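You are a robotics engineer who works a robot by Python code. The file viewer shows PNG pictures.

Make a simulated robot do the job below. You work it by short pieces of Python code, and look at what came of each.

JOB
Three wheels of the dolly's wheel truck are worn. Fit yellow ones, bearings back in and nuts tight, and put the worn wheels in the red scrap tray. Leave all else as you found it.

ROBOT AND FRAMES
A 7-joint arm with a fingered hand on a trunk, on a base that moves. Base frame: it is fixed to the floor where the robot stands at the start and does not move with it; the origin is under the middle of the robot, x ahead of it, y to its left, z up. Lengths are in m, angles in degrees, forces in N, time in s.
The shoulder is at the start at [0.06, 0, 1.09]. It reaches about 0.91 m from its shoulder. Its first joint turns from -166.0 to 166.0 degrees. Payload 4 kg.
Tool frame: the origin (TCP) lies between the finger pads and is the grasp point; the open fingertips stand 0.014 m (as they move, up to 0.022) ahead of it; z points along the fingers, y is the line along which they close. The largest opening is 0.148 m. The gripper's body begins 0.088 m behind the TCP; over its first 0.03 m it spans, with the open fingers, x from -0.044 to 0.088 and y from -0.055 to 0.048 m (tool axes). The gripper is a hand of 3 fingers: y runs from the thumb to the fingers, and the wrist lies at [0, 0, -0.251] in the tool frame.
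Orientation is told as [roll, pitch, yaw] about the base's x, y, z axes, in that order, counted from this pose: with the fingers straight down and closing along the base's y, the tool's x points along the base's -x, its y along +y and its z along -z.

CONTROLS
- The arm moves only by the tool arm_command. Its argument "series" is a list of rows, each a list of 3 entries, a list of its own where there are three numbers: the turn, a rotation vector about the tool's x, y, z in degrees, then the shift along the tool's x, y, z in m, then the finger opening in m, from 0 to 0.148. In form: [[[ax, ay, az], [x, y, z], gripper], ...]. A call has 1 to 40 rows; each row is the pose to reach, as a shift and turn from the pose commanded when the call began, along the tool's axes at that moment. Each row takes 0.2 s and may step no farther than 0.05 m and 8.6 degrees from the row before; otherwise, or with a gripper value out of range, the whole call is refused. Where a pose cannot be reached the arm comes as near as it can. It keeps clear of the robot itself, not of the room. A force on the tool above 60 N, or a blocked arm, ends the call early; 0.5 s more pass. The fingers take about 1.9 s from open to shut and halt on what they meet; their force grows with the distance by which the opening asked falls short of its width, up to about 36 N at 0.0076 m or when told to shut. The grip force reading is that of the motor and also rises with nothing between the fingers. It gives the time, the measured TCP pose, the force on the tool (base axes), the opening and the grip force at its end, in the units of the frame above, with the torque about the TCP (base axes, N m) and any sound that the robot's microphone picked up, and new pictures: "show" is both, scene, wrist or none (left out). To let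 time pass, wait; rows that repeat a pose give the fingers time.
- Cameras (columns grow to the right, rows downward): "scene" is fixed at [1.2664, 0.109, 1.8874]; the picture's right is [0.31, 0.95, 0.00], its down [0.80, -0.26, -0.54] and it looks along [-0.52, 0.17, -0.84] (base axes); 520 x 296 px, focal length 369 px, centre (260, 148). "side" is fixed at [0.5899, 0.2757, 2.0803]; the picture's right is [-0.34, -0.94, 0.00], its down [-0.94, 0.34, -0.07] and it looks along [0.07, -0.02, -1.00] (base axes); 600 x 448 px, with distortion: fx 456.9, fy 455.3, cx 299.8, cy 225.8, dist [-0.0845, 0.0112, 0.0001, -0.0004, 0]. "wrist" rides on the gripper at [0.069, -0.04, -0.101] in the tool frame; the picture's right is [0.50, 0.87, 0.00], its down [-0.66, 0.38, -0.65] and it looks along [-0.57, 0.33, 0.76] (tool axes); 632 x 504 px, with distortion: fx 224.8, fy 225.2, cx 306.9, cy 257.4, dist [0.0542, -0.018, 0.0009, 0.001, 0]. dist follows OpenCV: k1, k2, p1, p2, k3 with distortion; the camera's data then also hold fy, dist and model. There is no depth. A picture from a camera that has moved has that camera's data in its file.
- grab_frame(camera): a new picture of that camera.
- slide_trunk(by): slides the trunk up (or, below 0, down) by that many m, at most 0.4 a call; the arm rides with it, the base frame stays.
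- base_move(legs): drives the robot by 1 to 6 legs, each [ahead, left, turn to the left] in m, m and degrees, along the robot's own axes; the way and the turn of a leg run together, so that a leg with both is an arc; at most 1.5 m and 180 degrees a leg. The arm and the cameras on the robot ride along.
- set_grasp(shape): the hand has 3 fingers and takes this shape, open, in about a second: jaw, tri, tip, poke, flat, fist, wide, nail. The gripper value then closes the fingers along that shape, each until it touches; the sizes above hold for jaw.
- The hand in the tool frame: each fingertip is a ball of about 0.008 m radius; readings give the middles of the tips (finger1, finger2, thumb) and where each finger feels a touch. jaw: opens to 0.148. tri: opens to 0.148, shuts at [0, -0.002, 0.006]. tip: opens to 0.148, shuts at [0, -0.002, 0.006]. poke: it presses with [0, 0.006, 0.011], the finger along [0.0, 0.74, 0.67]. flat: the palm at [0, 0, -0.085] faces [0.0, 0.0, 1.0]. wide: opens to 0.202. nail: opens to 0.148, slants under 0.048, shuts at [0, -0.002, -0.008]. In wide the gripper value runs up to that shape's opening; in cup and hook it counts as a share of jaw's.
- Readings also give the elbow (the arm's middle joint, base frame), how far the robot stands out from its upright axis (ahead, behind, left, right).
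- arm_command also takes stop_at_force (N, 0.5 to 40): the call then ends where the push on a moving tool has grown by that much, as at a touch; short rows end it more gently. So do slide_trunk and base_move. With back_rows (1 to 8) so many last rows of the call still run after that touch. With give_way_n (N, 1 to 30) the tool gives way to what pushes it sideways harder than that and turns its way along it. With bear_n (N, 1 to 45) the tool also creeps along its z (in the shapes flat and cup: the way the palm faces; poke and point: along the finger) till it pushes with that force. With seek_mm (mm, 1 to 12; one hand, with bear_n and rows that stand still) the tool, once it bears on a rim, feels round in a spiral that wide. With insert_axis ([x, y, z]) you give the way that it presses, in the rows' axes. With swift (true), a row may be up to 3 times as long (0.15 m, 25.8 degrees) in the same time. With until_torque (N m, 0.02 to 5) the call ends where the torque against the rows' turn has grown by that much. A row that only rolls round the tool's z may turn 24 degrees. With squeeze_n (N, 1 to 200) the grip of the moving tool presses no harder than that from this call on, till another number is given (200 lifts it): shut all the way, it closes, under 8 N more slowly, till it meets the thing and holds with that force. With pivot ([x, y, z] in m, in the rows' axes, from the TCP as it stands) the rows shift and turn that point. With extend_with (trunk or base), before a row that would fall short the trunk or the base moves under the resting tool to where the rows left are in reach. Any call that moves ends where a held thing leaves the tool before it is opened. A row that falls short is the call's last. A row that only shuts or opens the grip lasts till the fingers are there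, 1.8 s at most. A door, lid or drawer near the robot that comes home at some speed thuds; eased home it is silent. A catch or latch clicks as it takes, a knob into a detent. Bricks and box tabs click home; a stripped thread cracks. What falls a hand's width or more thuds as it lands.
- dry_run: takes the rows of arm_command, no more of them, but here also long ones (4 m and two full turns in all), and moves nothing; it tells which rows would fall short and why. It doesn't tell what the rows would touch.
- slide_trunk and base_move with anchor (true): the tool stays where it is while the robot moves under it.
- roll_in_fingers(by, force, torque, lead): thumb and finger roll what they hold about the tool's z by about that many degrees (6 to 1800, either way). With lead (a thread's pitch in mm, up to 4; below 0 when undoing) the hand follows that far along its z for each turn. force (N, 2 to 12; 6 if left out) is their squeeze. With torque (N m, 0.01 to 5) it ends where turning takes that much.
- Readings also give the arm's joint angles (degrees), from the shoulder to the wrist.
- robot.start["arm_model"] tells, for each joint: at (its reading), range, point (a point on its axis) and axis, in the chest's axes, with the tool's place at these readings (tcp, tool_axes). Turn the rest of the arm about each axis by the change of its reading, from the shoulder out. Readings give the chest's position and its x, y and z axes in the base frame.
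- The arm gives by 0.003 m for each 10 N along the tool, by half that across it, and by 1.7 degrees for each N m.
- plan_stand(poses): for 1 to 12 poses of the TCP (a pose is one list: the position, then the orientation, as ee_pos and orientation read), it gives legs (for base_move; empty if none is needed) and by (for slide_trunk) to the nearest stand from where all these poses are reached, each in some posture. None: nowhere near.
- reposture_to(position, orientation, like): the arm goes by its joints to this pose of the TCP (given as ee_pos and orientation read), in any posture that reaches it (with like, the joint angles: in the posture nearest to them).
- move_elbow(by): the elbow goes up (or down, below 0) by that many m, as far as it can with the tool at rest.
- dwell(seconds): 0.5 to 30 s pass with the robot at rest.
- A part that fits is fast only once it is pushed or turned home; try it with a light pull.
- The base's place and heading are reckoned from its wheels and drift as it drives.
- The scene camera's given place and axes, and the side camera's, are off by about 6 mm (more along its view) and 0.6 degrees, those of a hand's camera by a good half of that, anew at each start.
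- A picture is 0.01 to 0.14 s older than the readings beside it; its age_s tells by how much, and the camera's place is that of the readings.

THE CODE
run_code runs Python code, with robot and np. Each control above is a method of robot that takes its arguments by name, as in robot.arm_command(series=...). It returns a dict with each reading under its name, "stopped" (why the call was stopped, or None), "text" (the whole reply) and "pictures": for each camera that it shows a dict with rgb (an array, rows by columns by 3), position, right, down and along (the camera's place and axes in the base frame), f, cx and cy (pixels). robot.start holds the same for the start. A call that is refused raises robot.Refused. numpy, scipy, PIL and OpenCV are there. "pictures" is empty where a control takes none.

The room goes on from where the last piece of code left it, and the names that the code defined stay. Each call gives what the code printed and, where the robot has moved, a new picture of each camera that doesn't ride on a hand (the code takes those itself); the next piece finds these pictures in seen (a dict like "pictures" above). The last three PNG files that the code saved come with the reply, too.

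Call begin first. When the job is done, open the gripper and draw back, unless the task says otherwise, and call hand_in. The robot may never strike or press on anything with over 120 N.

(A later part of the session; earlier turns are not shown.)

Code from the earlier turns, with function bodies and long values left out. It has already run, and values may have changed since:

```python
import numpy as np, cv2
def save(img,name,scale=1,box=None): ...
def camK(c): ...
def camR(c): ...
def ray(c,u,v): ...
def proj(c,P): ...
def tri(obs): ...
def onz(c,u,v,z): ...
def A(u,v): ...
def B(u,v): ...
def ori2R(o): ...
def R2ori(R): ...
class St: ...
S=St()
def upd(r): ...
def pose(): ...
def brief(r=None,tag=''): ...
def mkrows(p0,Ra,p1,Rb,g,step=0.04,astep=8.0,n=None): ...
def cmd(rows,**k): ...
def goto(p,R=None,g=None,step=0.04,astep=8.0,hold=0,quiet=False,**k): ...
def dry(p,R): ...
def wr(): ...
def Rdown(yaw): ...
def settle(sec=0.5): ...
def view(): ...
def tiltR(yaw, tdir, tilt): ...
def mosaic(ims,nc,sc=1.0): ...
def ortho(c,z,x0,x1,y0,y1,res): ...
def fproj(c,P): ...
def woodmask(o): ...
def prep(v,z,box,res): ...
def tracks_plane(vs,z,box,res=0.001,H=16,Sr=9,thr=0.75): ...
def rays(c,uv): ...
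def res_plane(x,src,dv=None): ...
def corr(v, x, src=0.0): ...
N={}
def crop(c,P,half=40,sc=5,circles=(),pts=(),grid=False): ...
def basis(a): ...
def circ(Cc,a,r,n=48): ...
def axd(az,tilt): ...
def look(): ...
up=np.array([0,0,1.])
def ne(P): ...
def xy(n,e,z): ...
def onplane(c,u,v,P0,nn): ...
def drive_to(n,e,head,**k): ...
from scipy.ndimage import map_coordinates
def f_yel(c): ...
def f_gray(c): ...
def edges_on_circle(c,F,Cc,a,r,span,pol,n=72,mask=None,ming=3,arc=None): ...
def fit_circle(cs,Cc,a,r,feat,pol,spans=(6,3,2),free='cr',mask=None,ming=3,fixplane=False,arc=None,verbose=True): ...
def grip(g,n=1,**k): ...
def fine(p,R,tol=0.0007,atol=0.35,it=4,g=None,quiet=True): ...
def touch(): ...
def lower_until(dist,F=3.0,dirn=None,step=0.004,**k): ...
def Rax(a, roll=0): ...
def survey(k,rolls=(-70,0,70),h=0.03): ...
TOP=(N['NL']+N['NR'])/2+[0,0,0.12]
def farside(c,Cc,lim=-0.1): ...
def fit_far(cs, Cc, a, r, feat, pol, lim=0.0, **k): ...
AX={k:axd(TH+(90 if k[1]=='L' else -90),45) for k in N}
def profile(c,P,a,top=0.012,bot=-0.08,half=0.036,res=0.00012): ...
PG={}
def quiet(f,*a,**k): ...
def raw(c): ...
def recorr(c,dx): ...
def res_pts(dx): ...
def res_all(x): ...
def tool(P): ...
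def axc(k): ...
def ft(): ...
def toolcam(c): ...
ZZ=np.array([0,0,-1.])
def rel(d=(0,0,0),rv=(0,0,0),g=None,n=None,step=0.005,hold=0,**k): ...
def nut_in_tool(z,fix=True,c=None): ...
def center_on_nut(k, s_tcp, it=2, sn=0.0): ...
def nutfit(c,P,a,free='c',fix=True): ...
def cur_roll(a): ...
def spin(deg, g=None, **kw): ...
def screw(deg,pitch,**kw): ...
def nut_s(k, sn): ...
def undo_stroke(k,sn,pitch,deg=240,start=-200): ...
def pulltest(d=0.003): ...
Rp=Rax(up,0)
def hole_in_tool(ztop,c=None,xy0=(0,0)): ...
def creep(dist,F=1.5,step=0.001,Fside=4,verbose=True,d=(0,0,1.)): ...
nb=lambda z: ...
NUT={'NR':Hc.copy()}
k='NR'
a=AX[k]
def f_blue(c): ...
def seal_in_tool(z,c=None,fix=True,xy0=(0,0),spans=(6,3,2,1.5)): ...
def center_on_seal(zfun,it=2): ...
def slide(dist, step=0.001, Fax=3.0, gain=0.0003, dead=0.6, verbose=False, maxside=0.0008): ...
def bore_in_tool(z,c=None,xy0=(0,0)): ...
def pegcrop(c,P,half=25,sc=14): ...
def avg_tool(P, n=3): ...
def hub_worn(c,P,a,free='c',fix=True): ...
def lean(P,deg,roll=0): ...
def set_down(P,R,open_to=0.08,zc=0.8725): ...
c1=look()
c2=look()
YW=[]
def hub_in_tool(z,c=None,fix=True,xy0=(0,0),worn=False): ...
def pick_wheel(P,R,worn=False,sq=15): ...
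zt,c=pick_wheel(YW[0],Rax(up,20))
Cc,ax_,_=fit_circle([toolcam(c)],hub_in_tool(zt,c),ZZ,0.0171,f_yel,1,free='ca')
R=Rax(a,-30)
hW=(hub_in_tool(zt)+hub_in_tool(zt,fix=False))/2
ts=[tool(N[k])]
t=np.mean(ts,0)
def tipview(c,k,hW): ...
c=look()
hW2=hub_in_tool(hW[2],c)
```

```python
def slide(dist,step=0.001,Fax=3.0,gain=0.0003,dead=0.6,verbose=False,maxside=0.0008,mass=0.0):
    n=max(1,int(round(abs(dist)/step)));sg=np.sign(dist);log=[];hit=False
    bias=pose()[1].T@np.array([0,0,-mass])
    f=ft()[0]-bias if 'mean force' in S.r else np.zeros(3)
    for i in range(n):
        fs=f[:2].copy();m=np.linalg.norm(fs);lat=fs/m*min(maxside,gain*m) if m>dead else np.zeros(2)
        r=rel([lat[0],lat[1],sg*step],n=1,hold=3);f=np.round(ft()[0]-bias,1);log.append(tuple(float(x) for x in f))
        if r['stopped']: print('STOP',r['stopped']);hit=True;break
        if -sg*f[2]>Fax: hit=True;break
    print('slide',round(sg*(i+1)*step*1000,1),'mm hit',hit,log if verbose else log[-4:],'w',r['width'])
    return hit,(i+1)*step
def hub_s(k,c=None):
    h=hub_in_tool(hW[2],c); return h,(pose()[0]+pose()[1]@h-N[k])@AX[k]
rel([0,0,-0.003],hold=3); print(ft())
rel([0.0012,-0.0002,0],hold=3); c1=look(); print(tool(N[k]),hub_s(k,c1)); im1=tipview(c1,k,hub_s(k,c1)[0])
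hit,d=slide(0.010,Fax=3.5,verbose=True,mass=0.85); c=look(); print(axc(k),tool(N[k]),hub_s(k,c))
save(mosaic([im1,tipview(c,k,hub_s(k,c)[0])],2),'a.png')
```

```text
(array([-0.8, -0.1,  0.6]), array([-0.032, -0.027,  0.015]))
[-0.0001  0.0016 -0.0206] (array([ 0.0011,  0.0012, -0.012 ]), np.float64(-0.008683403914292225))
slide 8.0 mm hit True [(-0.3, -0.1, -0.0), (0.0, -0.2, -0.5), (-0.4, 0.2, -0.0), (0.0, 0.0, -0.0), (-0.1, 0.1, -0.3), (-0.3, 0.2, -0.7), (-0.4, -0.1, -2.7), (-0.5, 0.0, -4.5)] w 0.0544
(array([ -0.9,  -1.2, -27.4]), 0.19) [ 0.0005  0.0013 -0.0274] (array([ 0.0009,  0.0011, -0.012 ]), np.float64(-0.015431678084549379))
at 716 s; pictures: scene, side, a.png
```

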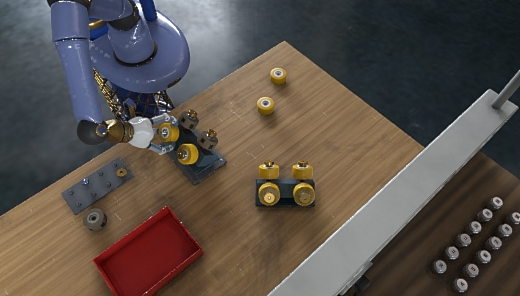

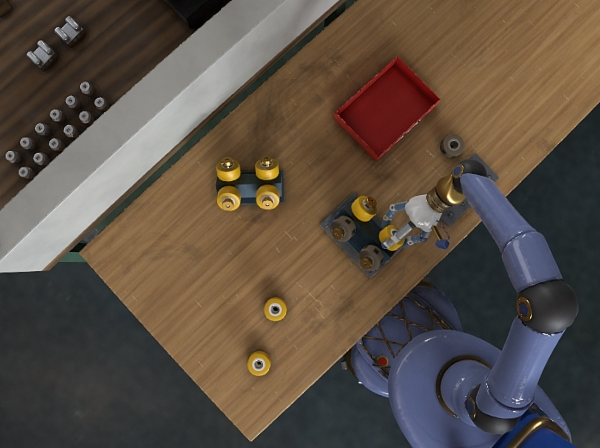

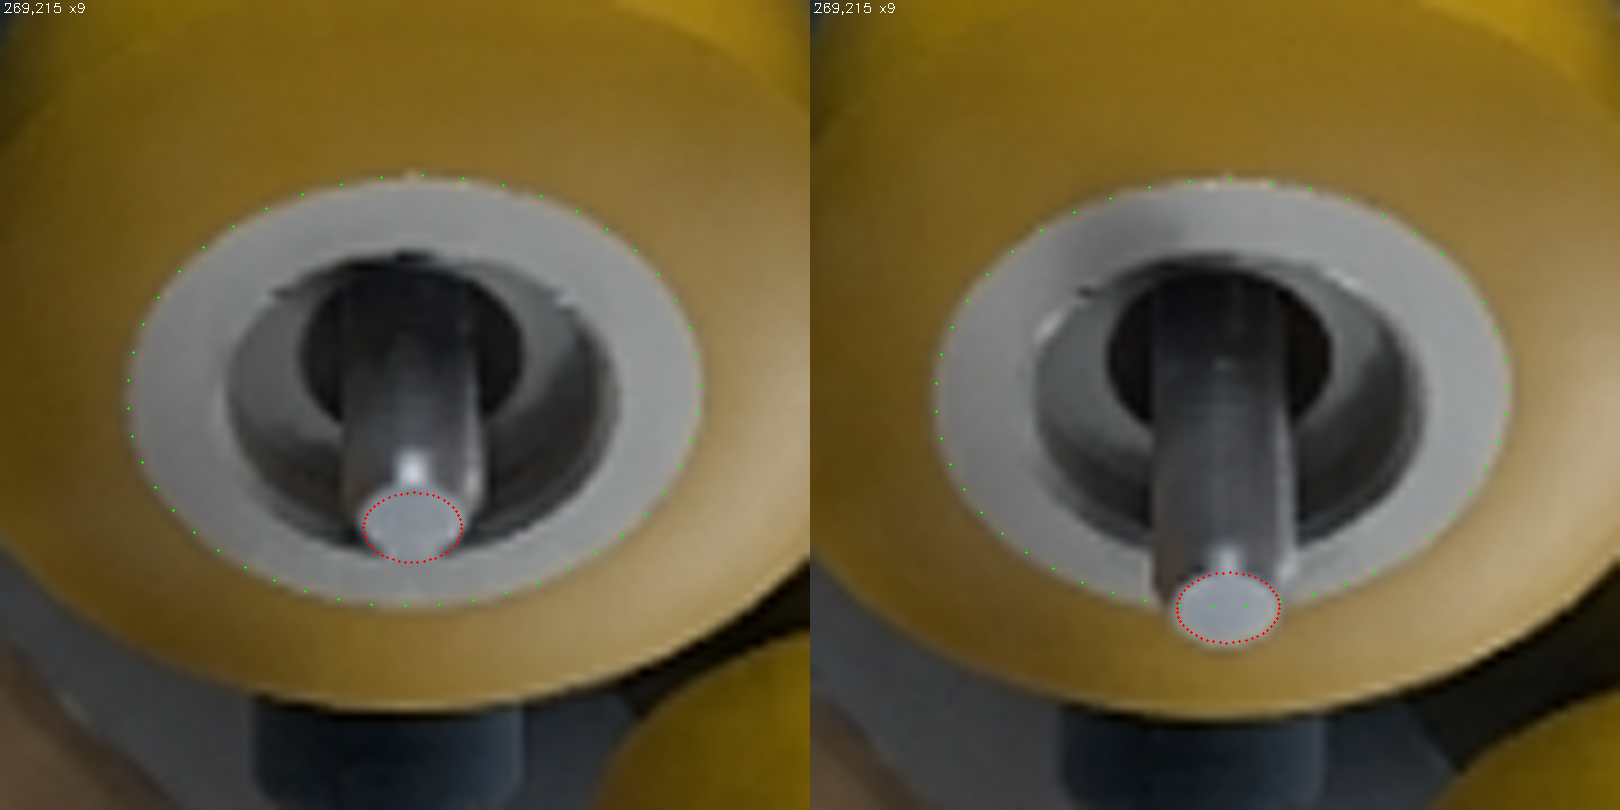

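```python
rel([0,0,-0.001],hold=2); grip(0.085); rel([0,0,-0.04],step=0.01); c0=look()
Hy=fit_circle([c0],N[k]-0.0148*a,a,0.0171,f_yel,1,free='c',fixplane=True)[0]; print(Hy-(N[k]-0.0148*a))
goto(N[k]+a*0.07,Rax(a,-10),quiet=True)
def pick_bearing(pk_,zg=0.8682):
    B=PG[pk_].copy();B[2]=0.870
    goto(B+[0,0,0.08],Rp,quiet=True)
    upd(robot.set_grasp(shape='nail')); S.g=0.148; grip(0.036)
    goto(B+[0,0,0.02],Rp,step=0.015,quiet=True); settle()
    zs=[]
    for i,zt_ in enumerate((0.010,0.004,None,None)):
        t=tool(B); q=seal_in_tool(t[2],xy0=t[:2] if i==0 else (0,-0.001)); print('seal',np.round(q*1000,1),np.round(t*1000,1))
        dz=(t[2]-zt_) if zt_ is not None else (pose()[0][2]-zg)*(1 if i==2 else 0.5)
        rel([q[0],q[1]+0.001,dz],step=0.003,hold=3)
        assert ft()[0][2]>-2,ft()
    print(pose()[0],seal_in_tool(tool(B)[2]))
    grip(0.0,squeeze_n=5); grip(0.0,4); print(ft(),S.r['width'],S.r['grasp_force'],touch())
    return tool(B)[2]
zb=pick_bearing('A3'); c1=wr()
save(mosaic([crop(c0,Hy,60,7),crop(toolcam(c1),[0,0,0],60,7)],2),'a.png'); print(zb)
```

```text
circle [0.545  0.0036 0.9608] axis [ 0.262  -0.6568  0.7071] r 0.0171 n [72] med px 0.17
[-0.0008 -0.0017 -0.0013]
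seal [-0.5  4.6 19.3] [ 1.1  3.2 19.3]
seal [ 0.7 -1.8 10.3] [ 1.2 -4.6 10.3]
seal [ 0.4 -1.9  4. ] [ 1.8 -4.4  4. ]
seal [-1.2  0.5  0. ] [ 0.3 -2.8  0. ]
[ 0.5762 -0.2666  0.8677] [ 0.0009 -0.0027 -0.0023]
(array([ 0.5, -0.3, -1.7]), array([-0.004, -0.03 , -0.01 ])) 0.0165 3.0 {'fingertips': [[0.0138, 0.0078, -0.0084], [-0.0101, 0.0061, -0.0076], [-0.0005, -0.0189, -0.0081]], 'touch': [[0.011, 0.0026, -0.0011], [-0.0081, 0.0019, -0.0003], [0.0006, -0.014, -0.0011]]}
-0.0009632314203254201
at 735 s; pictures: scene, side, a.png
```

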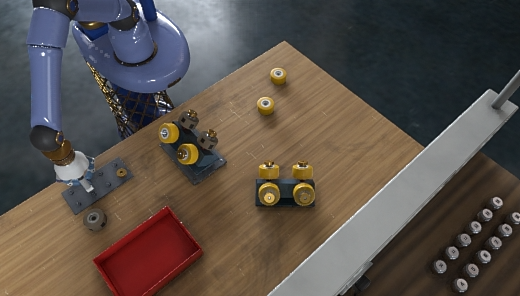

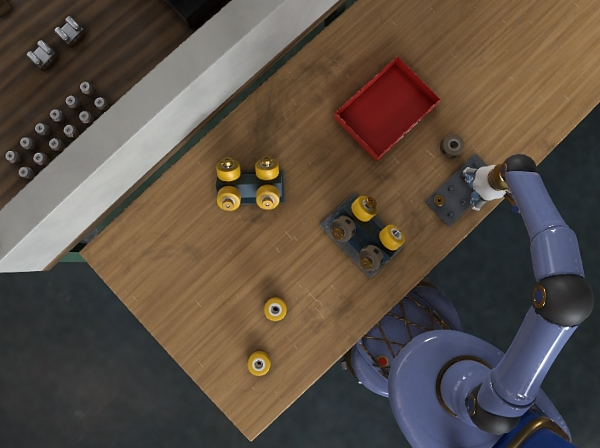

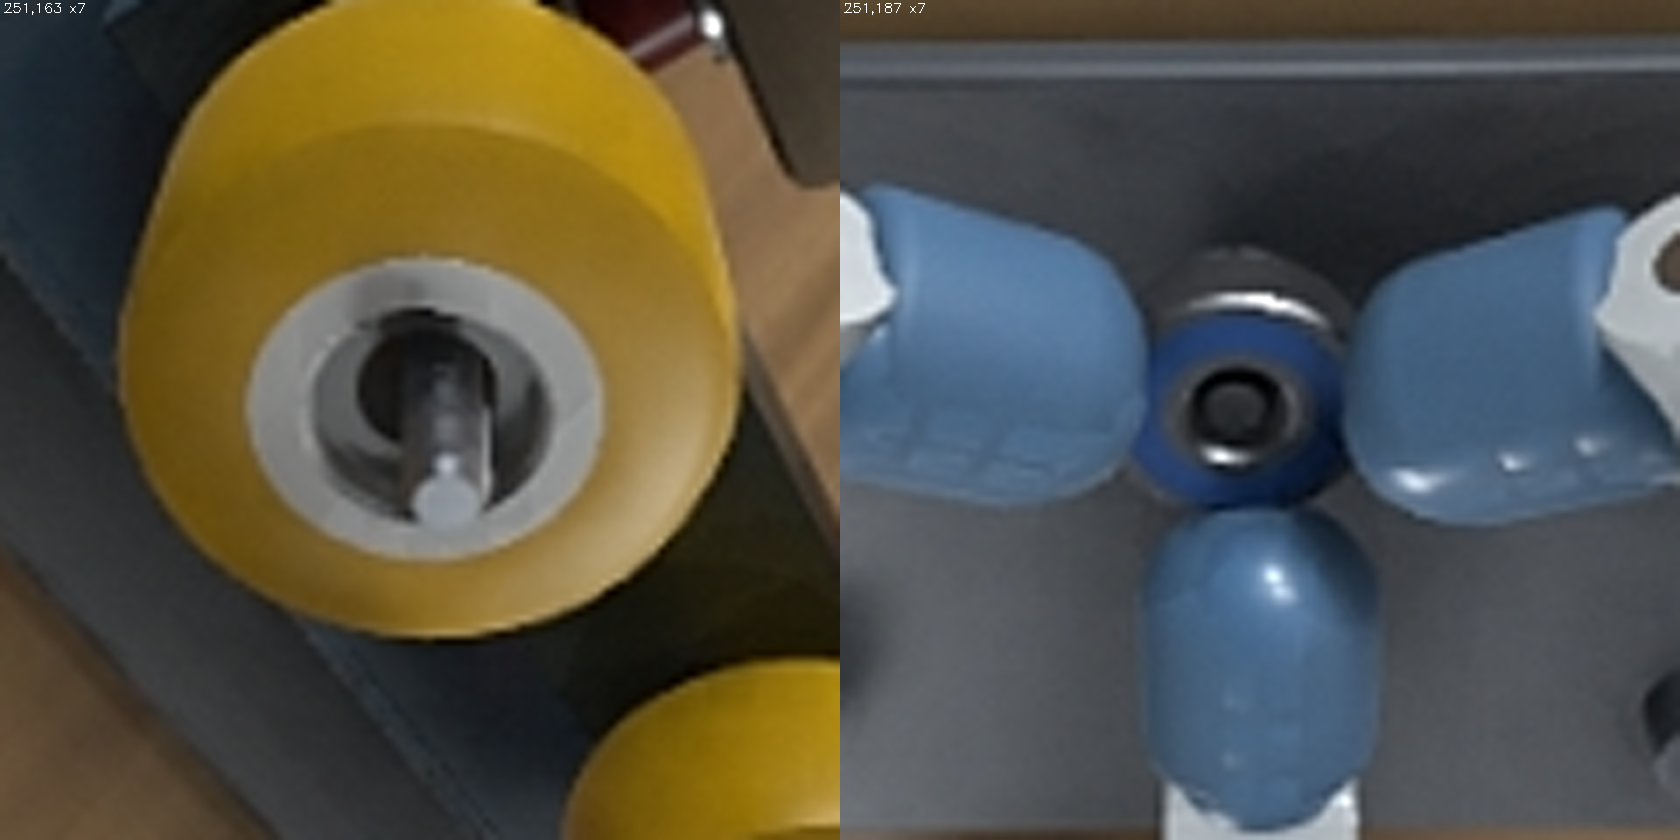

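```python
grip(0.034); rel([0.0008,-0.0008,0.0015],hold=3)
t=tool(PG['A3']+[0,0,0.002]); print(pose()[0],seal_in_tool(-0.003),seal_in_tool(-0.003,fix=False))
grip(0.0,squeeze_n=5); grip(0.0,5); print(ft(),S.r['width'],S.r['grasp_force'],touch()); c1=wr(); print(bore_in_tool(-0.003,c1))
slide(-0.003,verbose=True); print(S.r['grasp_force'],touch()); c2=wr(); print(bore_in_tool(-0.003,c2))
save(mosaic([crop(toolcam(c),[0,0,0],60,7) for c in(c1,c2)],2),'a.png')
```

```text
[ 0.5755 -0.2678  0.8652] [ 0.0005 -0.0018 -0.003 ] [ 0.0033 -0.0035 -0.0073]
(array([ 0.5, -0.3, -2.5]), array([ 0.009, -0.011, -0.02 ])) 0.0175 4.9 {'fingertips': [[0.0135, 0.0089, -0.0079], [-0.0132, 0.0069, -0.0095], [-0.0009, -0.0183, -0.0079]], 'touch': [[0.0104, 0.0026, -0.0011], [-0.0083, 0.0025, -0.0018], [0.001, -0.0137, -0.0019]]}
(array([ 0.0007, -0.0023, -0.003 ]), np.float64(0.006250612763247856))
slide -3.0 mm hit False [(0.4, -0.1, -1.4), (0.4, 0.2, 0.2), (-0.0, 0.0, 0.1)] w 0.0169
5.4 {'fingertips': [[0.0135, 0.0089, -0.0079], [-0.0124, 0.0075, -0.0085], [-0.0009, -0.0183, -0.0079]], 'touch': [[0.01, 0.0037, -0.0006], [-0.0081, 0.0021, -0.0005], [0.0009, -0.0138, -0.0012]]}
(array([ 0.0004, -0.0026, -0.003 ]), np.float64(0.006186798179029376))
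at 743 s; pictures: scene, side, a.png
```

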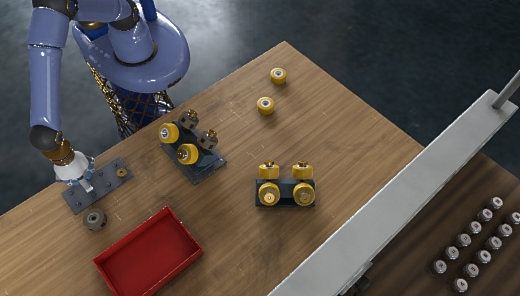

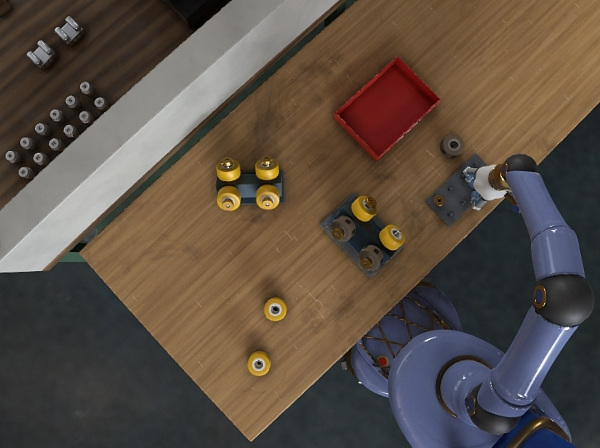

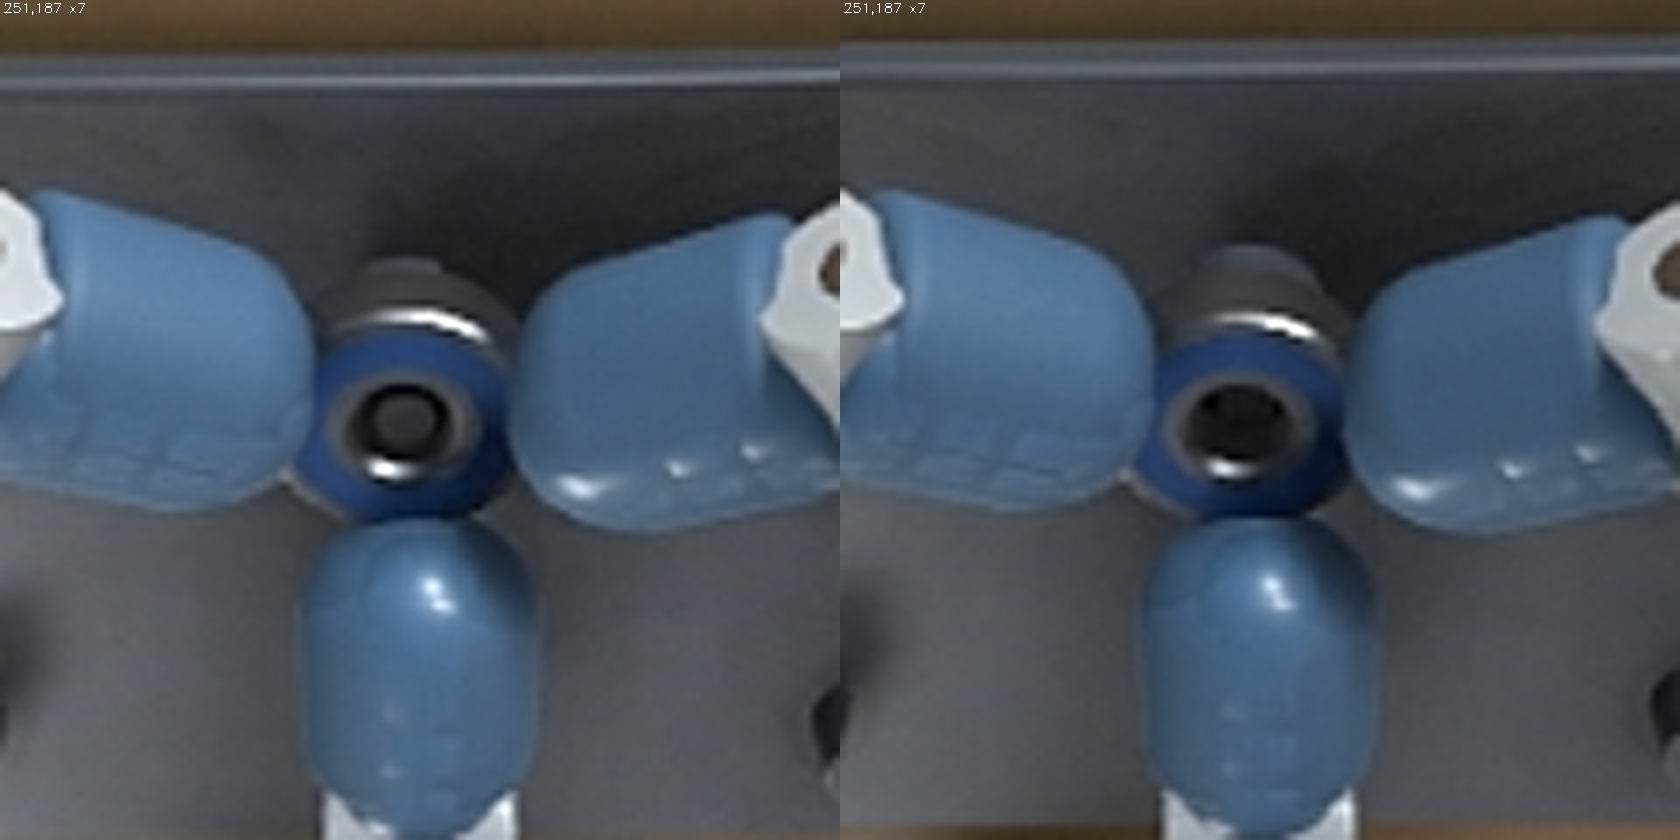

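```python
slide(-0.005); rel([0,0,-0.02],step=0.005)
goto(PG['A3']+[0,0,0.10],Rp,step=0.02,quiet=True)
R=Rax(a,-30)
goto(N[k]+a*0.06,R,step=0.025,astep=5,quiet=True)
ZB=-0.003; hB=bore_in_tool(ZB,xy0=(0,-0.002))[0]; print(hB,S.r['width'])
goto(N[k]+a*0.028-R@np.r_[hB[:2],0],R,step=0.01,quiet=True); settle()
def tip_in_tool(k,c=None):
    c=toolcam(c or wr()); t=tool(N[k]); best=None
    F=f_gray(c)
    # coarse search for a uniform disc with a sharp rim
    for dx_ in np.arange(-3,3.1,0.25):
        for dy_ in np.arange(-3,3.1,0.25):
            P=t+np.array([dx_,dy_,0])/1000
            vi_=[map_coordinates(F,fproj(c,circ(P,ZZ,r_,16))[0].T[::-1],order=1) for r_ in(0.0008,0.0016,0.0023,0.0035)]
            m=np.mean(vi_[:3]); sc_=np.mean(np.minimum(np.abs(vi_[3]-m),40))-3*np.std(vi_[:3])
            if best is None or sc_>best[0]: best=(sc_,P)
    return best[1],t,best[0]
c=look(); q,t,sc_=tip_in_tool(k,c); print(q,t,sc_)
def toolview(c,cs,P=(0,0,0.01),half=45,sc=9): return crop(toolcam(c),P,half,sc,cs)
save(toolview(c,[(q,ZZ,0.0028),(t,ZZ,0.0028,(255,0,0)),(hB,ZZ,0.0062)]),'a.png')
```

```text
slide -5.0 mm hit False [(0.1, -0.1, 0.3), (0.0, 0.2, -0.1), (-0.1, -0.2, 0.3), (-0.7, 0.2, -0.0)] w 0.0168
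[-0.0008 -0.0023 -0.003 ] 0.0166
[ 0.0004 -0.0033  0.0291] [ 0.0001 -0.0038  0.0291] 13.197973915969708
at 754 s; pictures: scene, side, a.png
```

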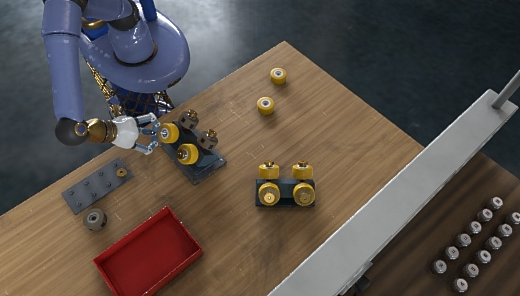

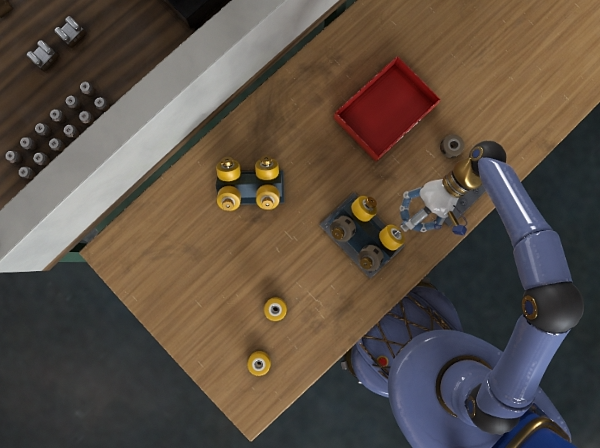

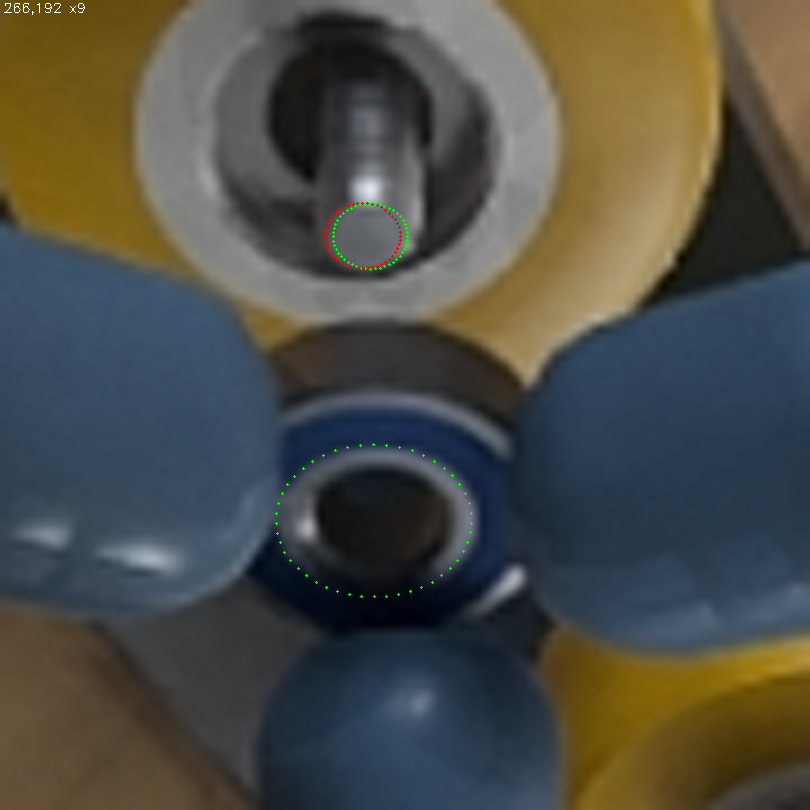

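```python
rel([q[0]-hB[0]-0.0003,q[1]-hB[1],0.021],step=0.004,hold=3); c1=look(); print(tool(N[k]),bore_in_tool(ZB,c1,hB[:2]))
im1=toolview(c1,[(tool(N[k]),ZZ,0.0028,(255,0,0))],(0,0,0.003))
hit,d=slide(0.014,Fax=1.2,verbose=True); c2=look(); print(tool(N[k]),bore_in_tool(ZB,c2,hB[:2]),touch())
save(mosaic([im1,toolview(c2,[(tool(N[k]),ZZ,0.0028,(255,0,0))],(0,0,0.003))],2),'a.png')
```

```text
[-0.002  -0.0018  0.0078] (array([-0.0006, -0.002 , -0.003 ]), np.float64(0.006272193723686648))
slide 6.0 mm hit True [(-0.4, 0.3, 0.4), (-0.0, -0.4, -0.1), (-0.0, 0.0, 0.1), (0.0, -0.2, -0.2), (-1.1, 0.4, -0.9), (-1.6, 1.1, -2.5)] w 0.0164
[-0.0011 -0.0011  0.0024] (array([-0.0008, -0.0022, -0.003 ]), np.float64(0.006484634276568774)) {'fingertips': [[0.0116, 0.0083, -0.0079], [-0.0129, 0.0066, -0.0091], [-0.0002, -0.0166, -0.009]], 'touch': [[0.0092, 0.0026, -0.0004], [-0.0095, 0.0036, -0.0021], [0.0007, -0.0125, -0.0018]]}
at 763 s; pictures: scene, side, a.png
```

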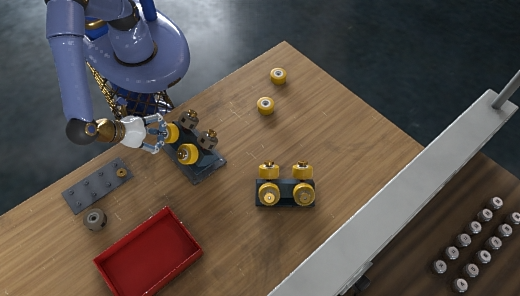

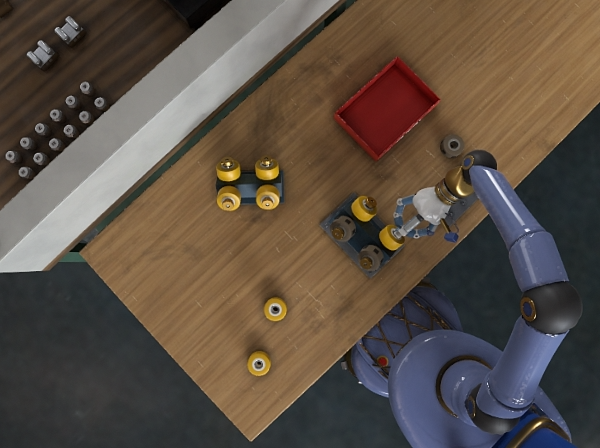

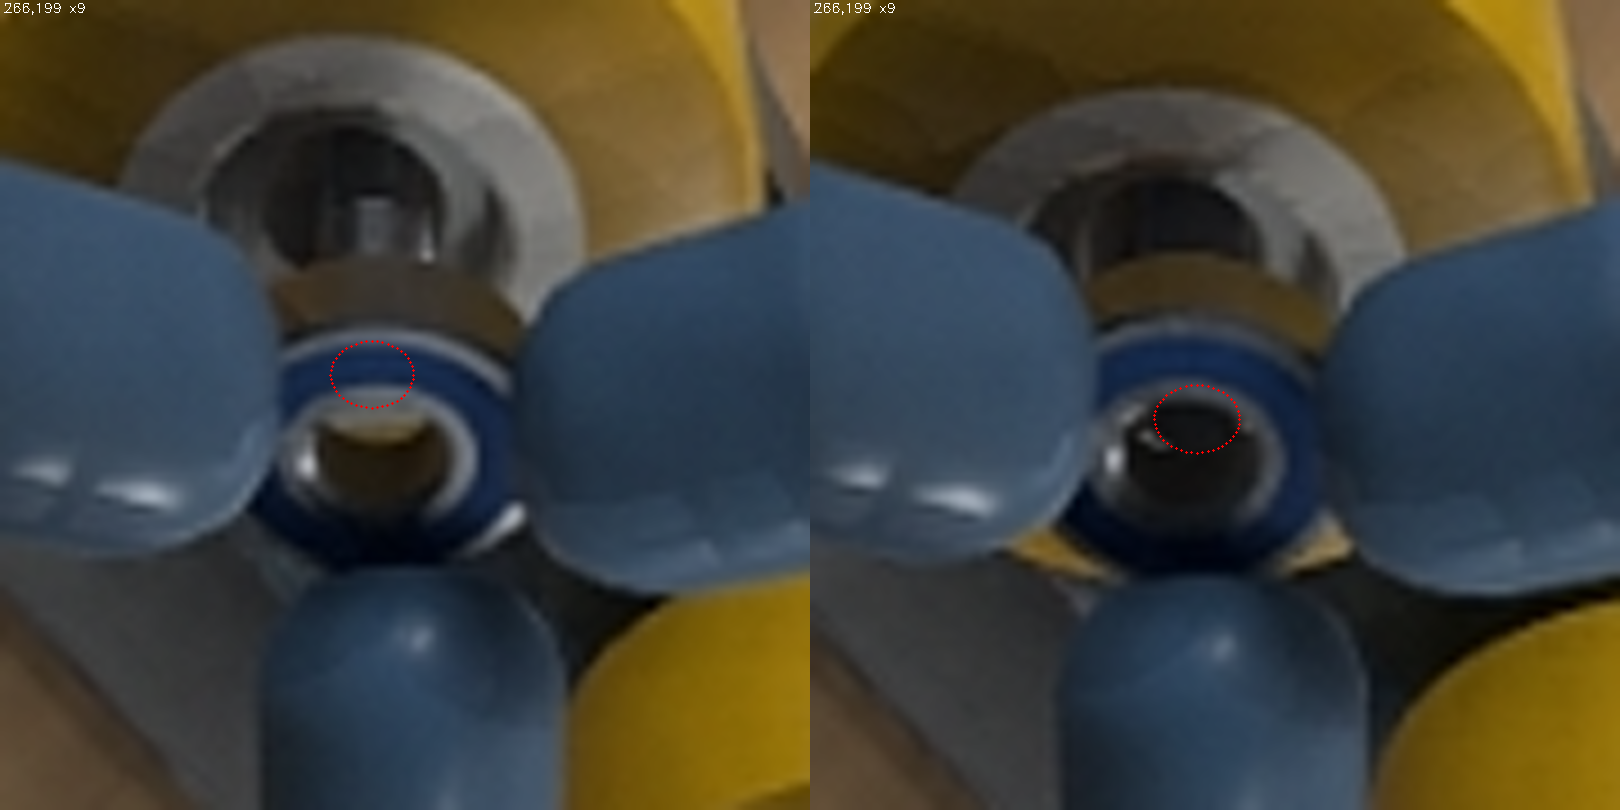

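```python
def relax(n=4,dead=0.6,gain=0.0004,mass=0.0):
    bias=pose()[1].T@np.array([0,0,-mass])
    for i in range(n):
        f=ft()[0]-bias;m=np.linalg.norm(f[:2])
        if m<dead: break
        l=f[:2]/m*min(0.0008,gain*m); rel([l[0],l[1],0],n=1,hold=3); print('relax',np.round(ft()[0]-bias,1))
relax()
hit,d=slide(0.010,Fax=1.8,gain=0.0004,verbose=True); c2=look(); print(tool(N[k]),bore_in_tool(ZB,c2,hB[:2]),touch())
save(toolview(c2,[(tool(N[k]),ZZ,0.0028,(255,0,0))],(0,0,0.003)),'a.png')
```

```text
relax [-1.   0.1  0.1]
relax [ 1.  -0.1 -0.3]
relax [ 0.7 -0.5  0.6]
relax [ 0.8 -0.5 -0.2]
slide 10.0 mm hit False [(-0.2, -0.2, 0.1), (-1.8, -0.8, -0.5), (-0.3, 0.4, -0.5), (0.8, 1.0, -0.3), (-0.3, -0.0, -0.3), (-2.0, 0.8, -0.3), (0.2, -0.1, -0.1), (0.3, -0.1, -0.2), (0.1, -0.1, -0.0), (-0.1, 0.1, 0.1)] w 0.0165
[ 0.0003 -0.0025 -0.0095] (array([-0.0002, -0.0026, -0.003 ]), np.float64(0.006500121041824745)) {'fingertips': [[0.0123, 0.0087, -0.008], [-0.013, 0.0069, -0.0083], [0.0008, -0.0177, -0.0092]], 'touch': [[0.0101, 0.0019, -0.0009], [-0.0104, 0.0023, -0.0018], [0.0011, -0.0129, -0.0022]]}
at 776 s; pictures: scene, side, a.png
```

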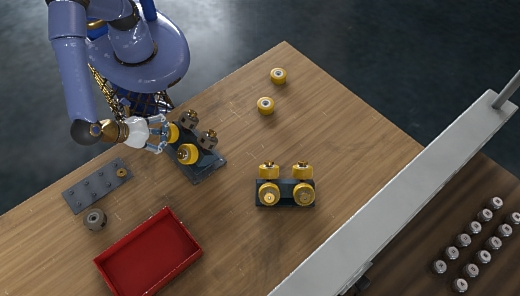

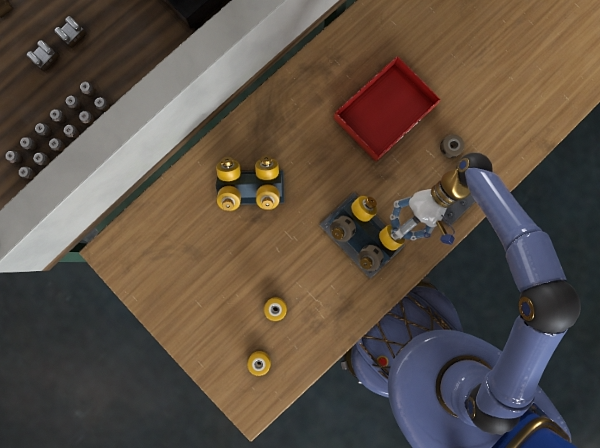

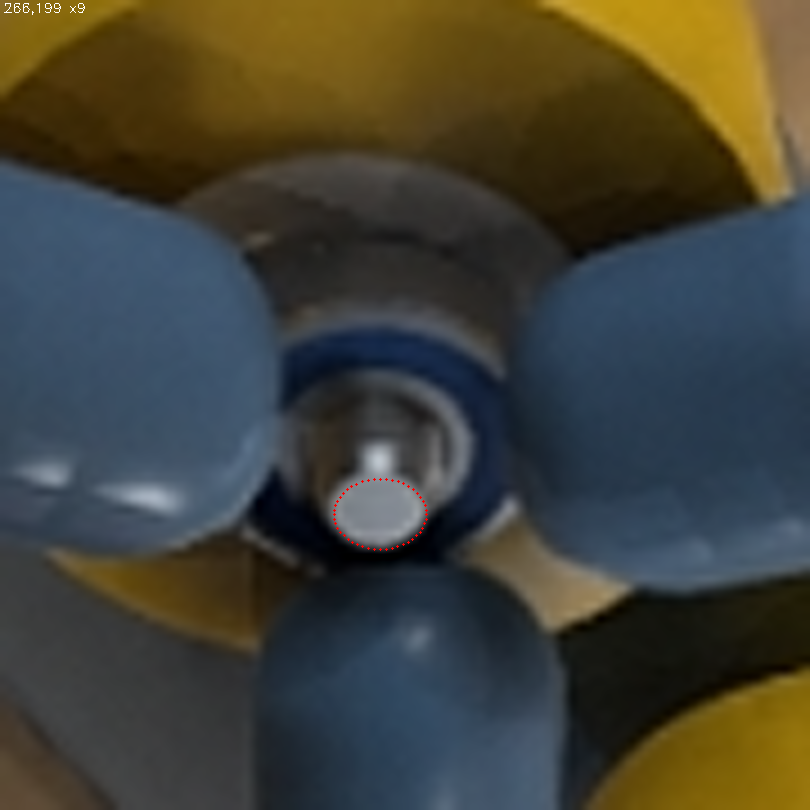

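```python
hit,d=slide(0.009,Fax=3.5,gain=0.0003,dead=1.0,verbose=True); c2=look(); print(tool(N[k]),bore_in_tool(ZB,c2,hB[:2]),touch())
save(toolview(c2,[(tool(N[k]),ZZ,0.0028,(255,0,0))],(0,0,0.003)),'a.png')
```

```text
slide 9.0 mm hit True [(1.3, 1.0, -0.3), (-1.2, 0.3, -0.4), (0.7, 0.0, -0.1), (1.6, -0.2, -1.0), (-0.5, -0.7, -0.2), (-1.9, -0.6, -0.5), (0.2, 0.0, -0.7), (0.3, 0.3, -3.3), (0.2, 0.2, -4.3)] w 0.0172
[-0.0011 -0.0024 -0.0163] (array([-0.0003, -0.0021, -0.003 ]), np.float64(0.006395264714197143)) {'fingertips': [[0.0117, 0.0094, -0.0092], [-0.0127, 0.0083, -0.0078], [-0.0002, -0.0171, -0.009]], 'touch': [[0.0092, 0.0034, -0.0005], [-0.0109, 0.0053, -0.0007], [0.0011, -0.0133, -0.0014]]}
at 786 s; pictures: scene, side, a.png
```

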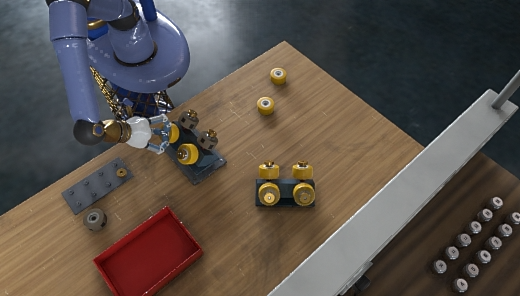

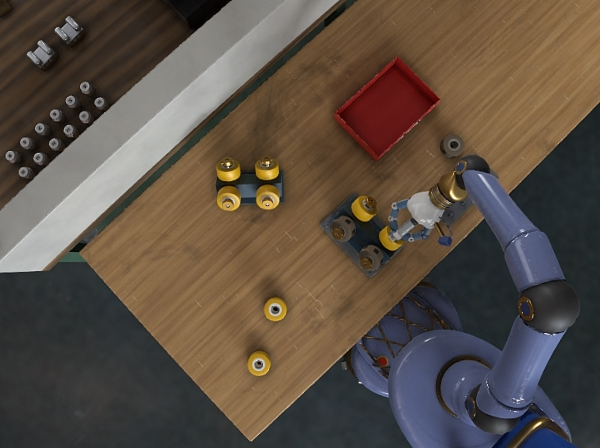

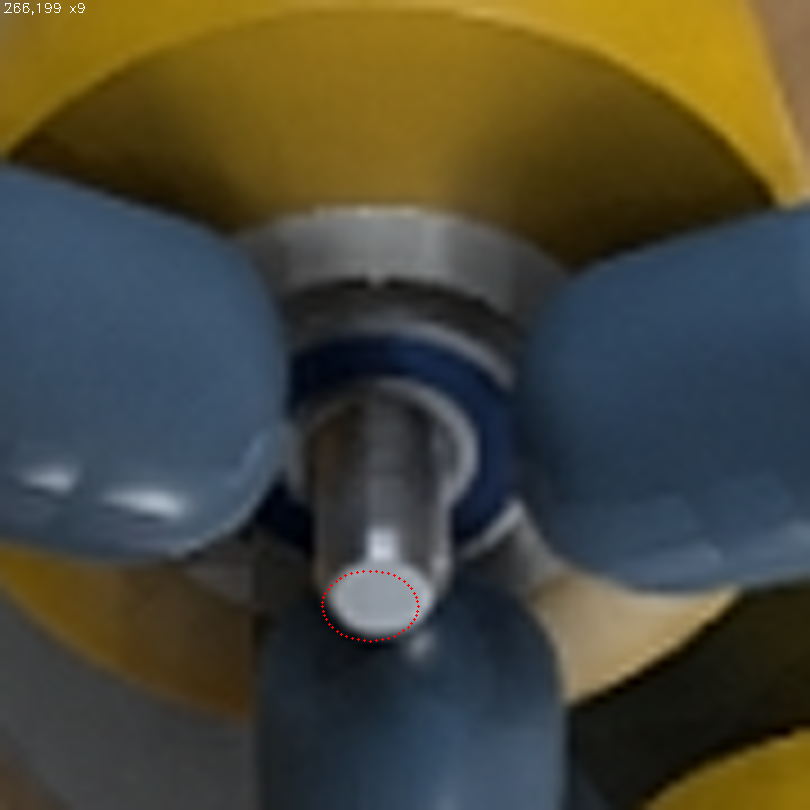

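```python
rel([0,0,-0.0015],hold=2); grip(0.04); rel([0,0,-0.022],step=0.006)
def check_bearing(k,rolls):
    a=AX[k];L=[]
    for ro in rolls:
        goto(N[k]+a*0.010,Rax(a,ro),quiet=True); L.append(look())
    Bc,_,rb=fit_circle(L,N[k]-a*0.013,a,0.0095,f_blue,-1,spans=(4,2,1.5),ming=5)
    Hc,ha,_=fit_circle(L,N[k]-a*0.0148,a,0.0171,f_yel,1,spans=(4,2,1.5),free='ca')
    print('bearing s %.1f hub s %.1f'%((Bc-N[k])@a*1000,(Hc-N[k])@a*1000),'off',np.round(((Hc-Bc)-a*((Hc-Bc)@a))*1000,1),'hub tilt %.1f'%np.degrees(np.arccos(ha@a)))
    return mosaic([crop(c,Bc,40,7,[(Bc,a,rb)]) for c in L],len(L))
save(check_bearing(k,(30,-60,-150)),'a.png')
```

```text
circle [0.5455 0.0041 0.9633] axis [ 0.262  -0.6568  0.7071] r 0.0096 n [61, 60, 59] med px 0.29
circle [0.5448 0.0052 0.9615] axis [ 0.2539 -0.6545  0.7121] r 0.0171 n [72, 72, 72] med px 0.17
bearing s -13.3 hub s -15.5 off [-0.1 -0.3 -0.2] hub tilt 0.6
at 798 s; pictures: scene, side, a.png
```

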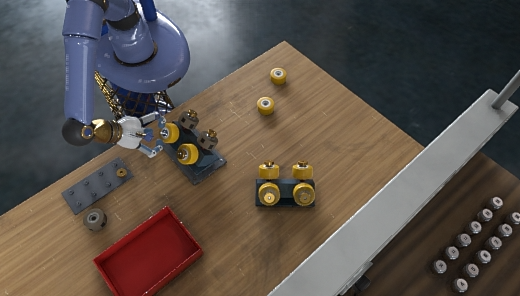

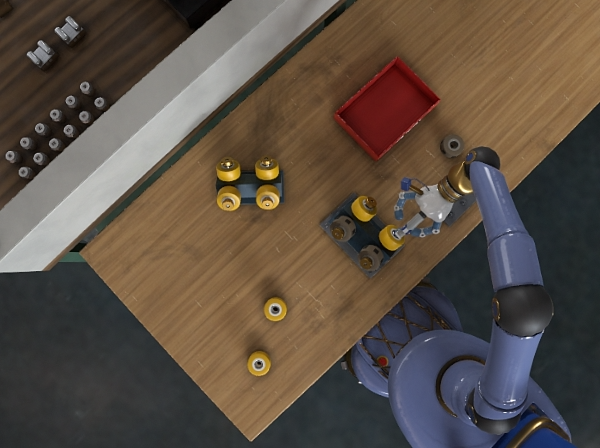

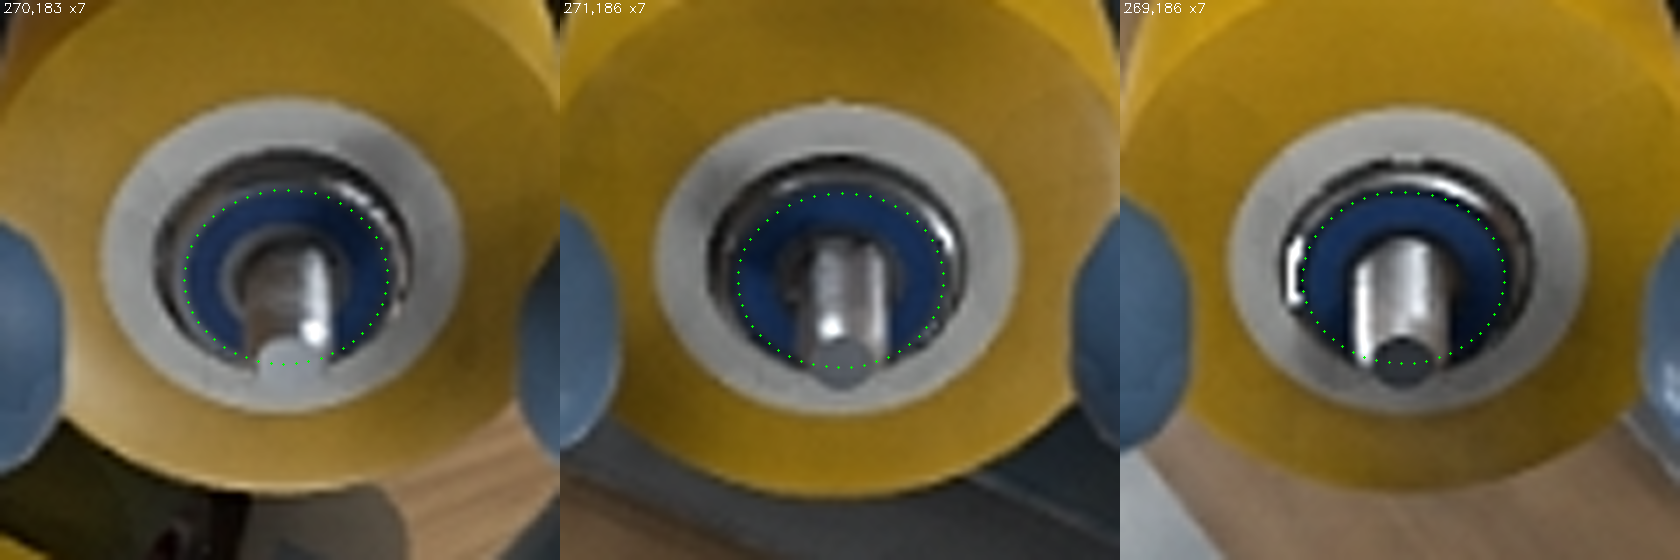

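```python
goto(N[k]+a*0.06,Rax(a,-70),quiet=True)
def pick_nut(P,sq=10):
    goto(P+[0,0,0.08],Rp,quiet=True)
    upd(robot.set_grasp(shape='tip')); S.g=0.148; grip(0.046)
    goto(P+[0,0,0.022],Rp,step=0.015,quiet=True); settle()
    for i,zt_ in enumerate((0.012,0.005,0.0,0.0)):
        t=tool(P); q,rr=hole_in_tool(t[2],xy0=t[:2] if i==0 else (0,0)); print('hole',np.round(q*1000,1),'%.4f'%rr,np.round(t*1000,1))
        assert 0.0038<rr<0.005
        rel([q[0],q[1],(t[2]-zt_)*(0.5 if i==3 else 1)],step=0.003,hold=3); assert ft()[0][2]>-2
    grip(0.0,squeeze_n=sq); grip(0.0,4); z=tool(P)[2]; print(ft(),S.r['width'],touch(),z)
    slide(-0.008,step=0.002); rel([0,0,-0.02],step=0.006); print(hole_in_tool(z),S.r['width'])
    goto(P+[0,0,0.10],Rp,quiet=True)
    return z
zn=pick_nut(NUT['NR'])
R=Rax(a,30)
goto(N[k]+a*0.07,R,quiet=True); hN=hole_in_tool(zn)[0]; print(hN)
goto(N[k]+a*0.044-R@np.r_[hN[:2],0],R,step=0.01,quiet=True)
c=look(); q,t,sc_=tip_in_tool(k,c); print(q,t,sc_,touch())
save(toolview(c,[(q,ZZ,0.0028),(t,ZZ,0.0028,(255,0,0)),(hN,ZZ,0.0044)],(0,0,0.018),55,8),'a.png')
```

```text
hole [ 0.1  1.6 21.9] 0.0045 [ 0.9  0.3 21.9]
hole [ 0.4  0.2 12. ] 0.0045 [ 1.2 -0.3 12. ]
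hole [0.3 0.1 4. ] 0.0046 [ 0.5 -0.8  4. ]
hole [ 0.1 -1.5 -0.6] 0.0045 [ 0.1 -1.6 -0.6]
(array([-0. , -0.6, -0. ]), array([-0.018,  0.013, -0.01 ])) 0.025 {'fingertips': [[0.0177, 0.0099, 0.005], [-0.0168, 0.01, 0.005], [-0.0003, -0.0183, 0.0056]], 'touch': [[0.013, 0.0076, 0.0053], [-0.0118, 0.0077, 0.0045], [0.0003, -0.0127, 0.0049]]} 0.0016907891325878212
slide -8.0 mm hit False [(-0.0, -0.5, 0.0), (0.4, -0.9, -0.2), (0.0, -0.2, 0.7), (0.3, 0.2, 0.3)] w 0.0249
(array([-0.0016,  0.0022,  0.0017]), np.float64(0.004631458017115041)) 0.0249
[-0.0016  0.0022  0.0017]
[-0.0009  0.0028  0.0429] [-0.0017  0.0026  0.0429] 19.61222866337912 {'fingertips': [[0.0187, 0.0109, 0.0059], [-0.0166, 0.0101, 0.0052], [-0.0004, -0.0177, 0.005]], 'touch': [[0.013, 0.0081, 0.0056], [-0.0117, 0.0085, 0.0052], [0.0, -0.0135, 0.0048]]}
at 825 s; pictures: scene, side, a.png
```

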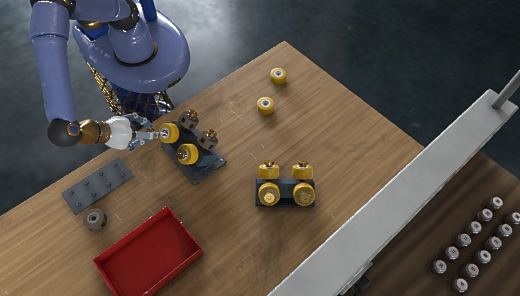

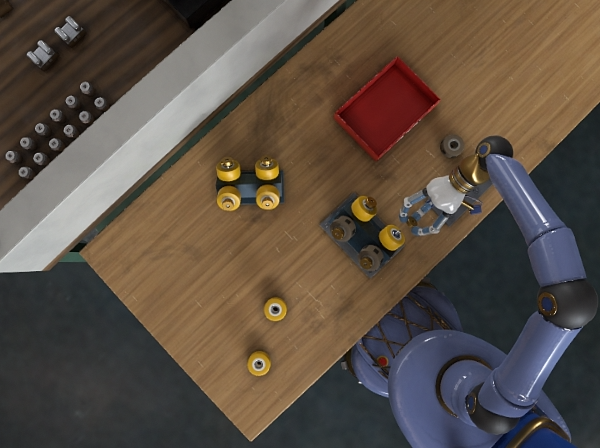

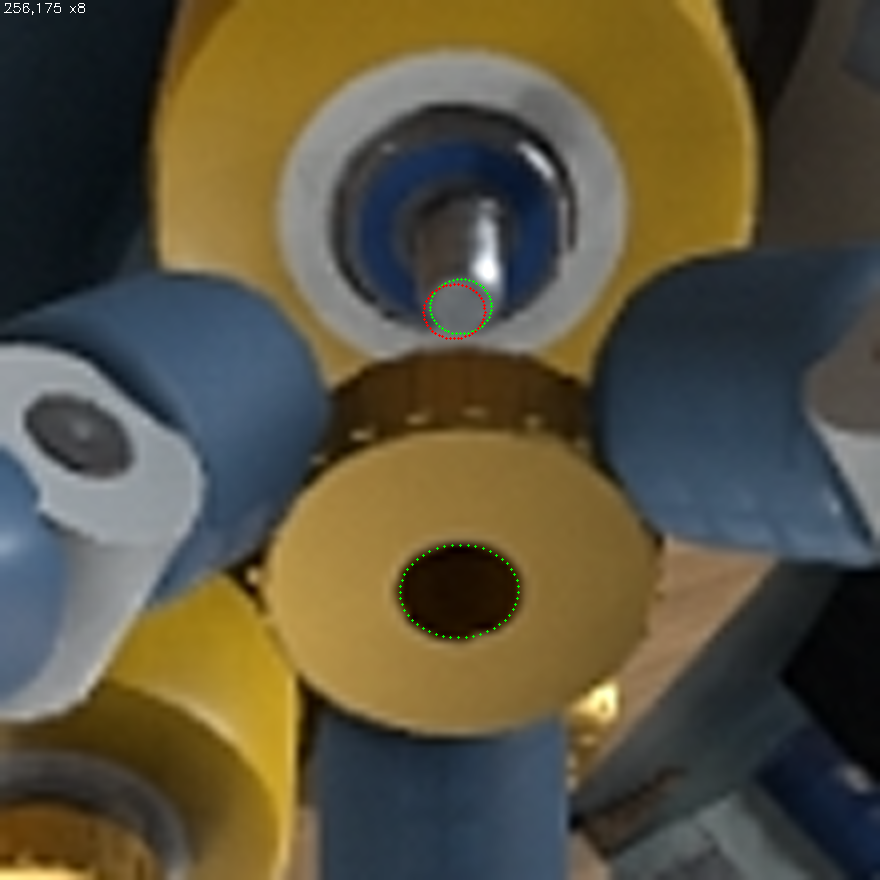

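```python
zn=-0.0005; hN=hole_in_tool(zn)[0]; print(hN)
rel([(q[0]+t[0])/2-hN[0],(q[1]+t[1])/2-hN[1],0.025],step=0.004,hold=3); print(tool(N[k]))
hit,d=slide(0.018,Fax=2.0,gain=0.0004,verbose=True); c=look(); print(tool(N[k]),hole_in_tool(zn,c),touch())
save(toolview(c,[(tool(N[k]),ZZ,0.0028,(255,0,0))],(0,0,0.005),55,8),'a.png')
```

```text
[-0.0001  0.0012 -0.0005]
[-0.0007  0.0024  0.0185]
slide 15.0 mm hit True [(0.1, -0.0, 0.4), (0.1, -0.1, 0.5), (0.1, -0.4, 0.4), (0.1, -0.3, 0.4), (0.0, -0.5, 0.3), (0.0, -0.1, 0.4), (-0.5, 0.4, -0.0), (0.5, 0.4, -0.5), (0.4, 0.8, -0.1), (0.0, 0.6, 0.2), (0.2, 0.8, 0.4), (-0.7, 0.3, 0.2), (-1.1, 1.0, 1.2), (1.0, 0.5, -0.4), (0.2, -1.5, -2.2)] w 0.0251
[0.0002 0.0012 0.0045] (array([-0.0003,  0.001 , -0.0005]), np.float64(0.004618936243101118)) {'fingertips': [[0.018, 0.0097, 0.0053], [-0.0176, 0.0104, 0.0047], [0.0001, -0.0192, 0.0056]], 'touch': [[0.0125, 0.0078, 0.0053], [-0.0121, 0.0086, 0.0058], [-0.0004, -0.0133, 0.005]]}
at 841 s; pictures: scene, side, a.png
```

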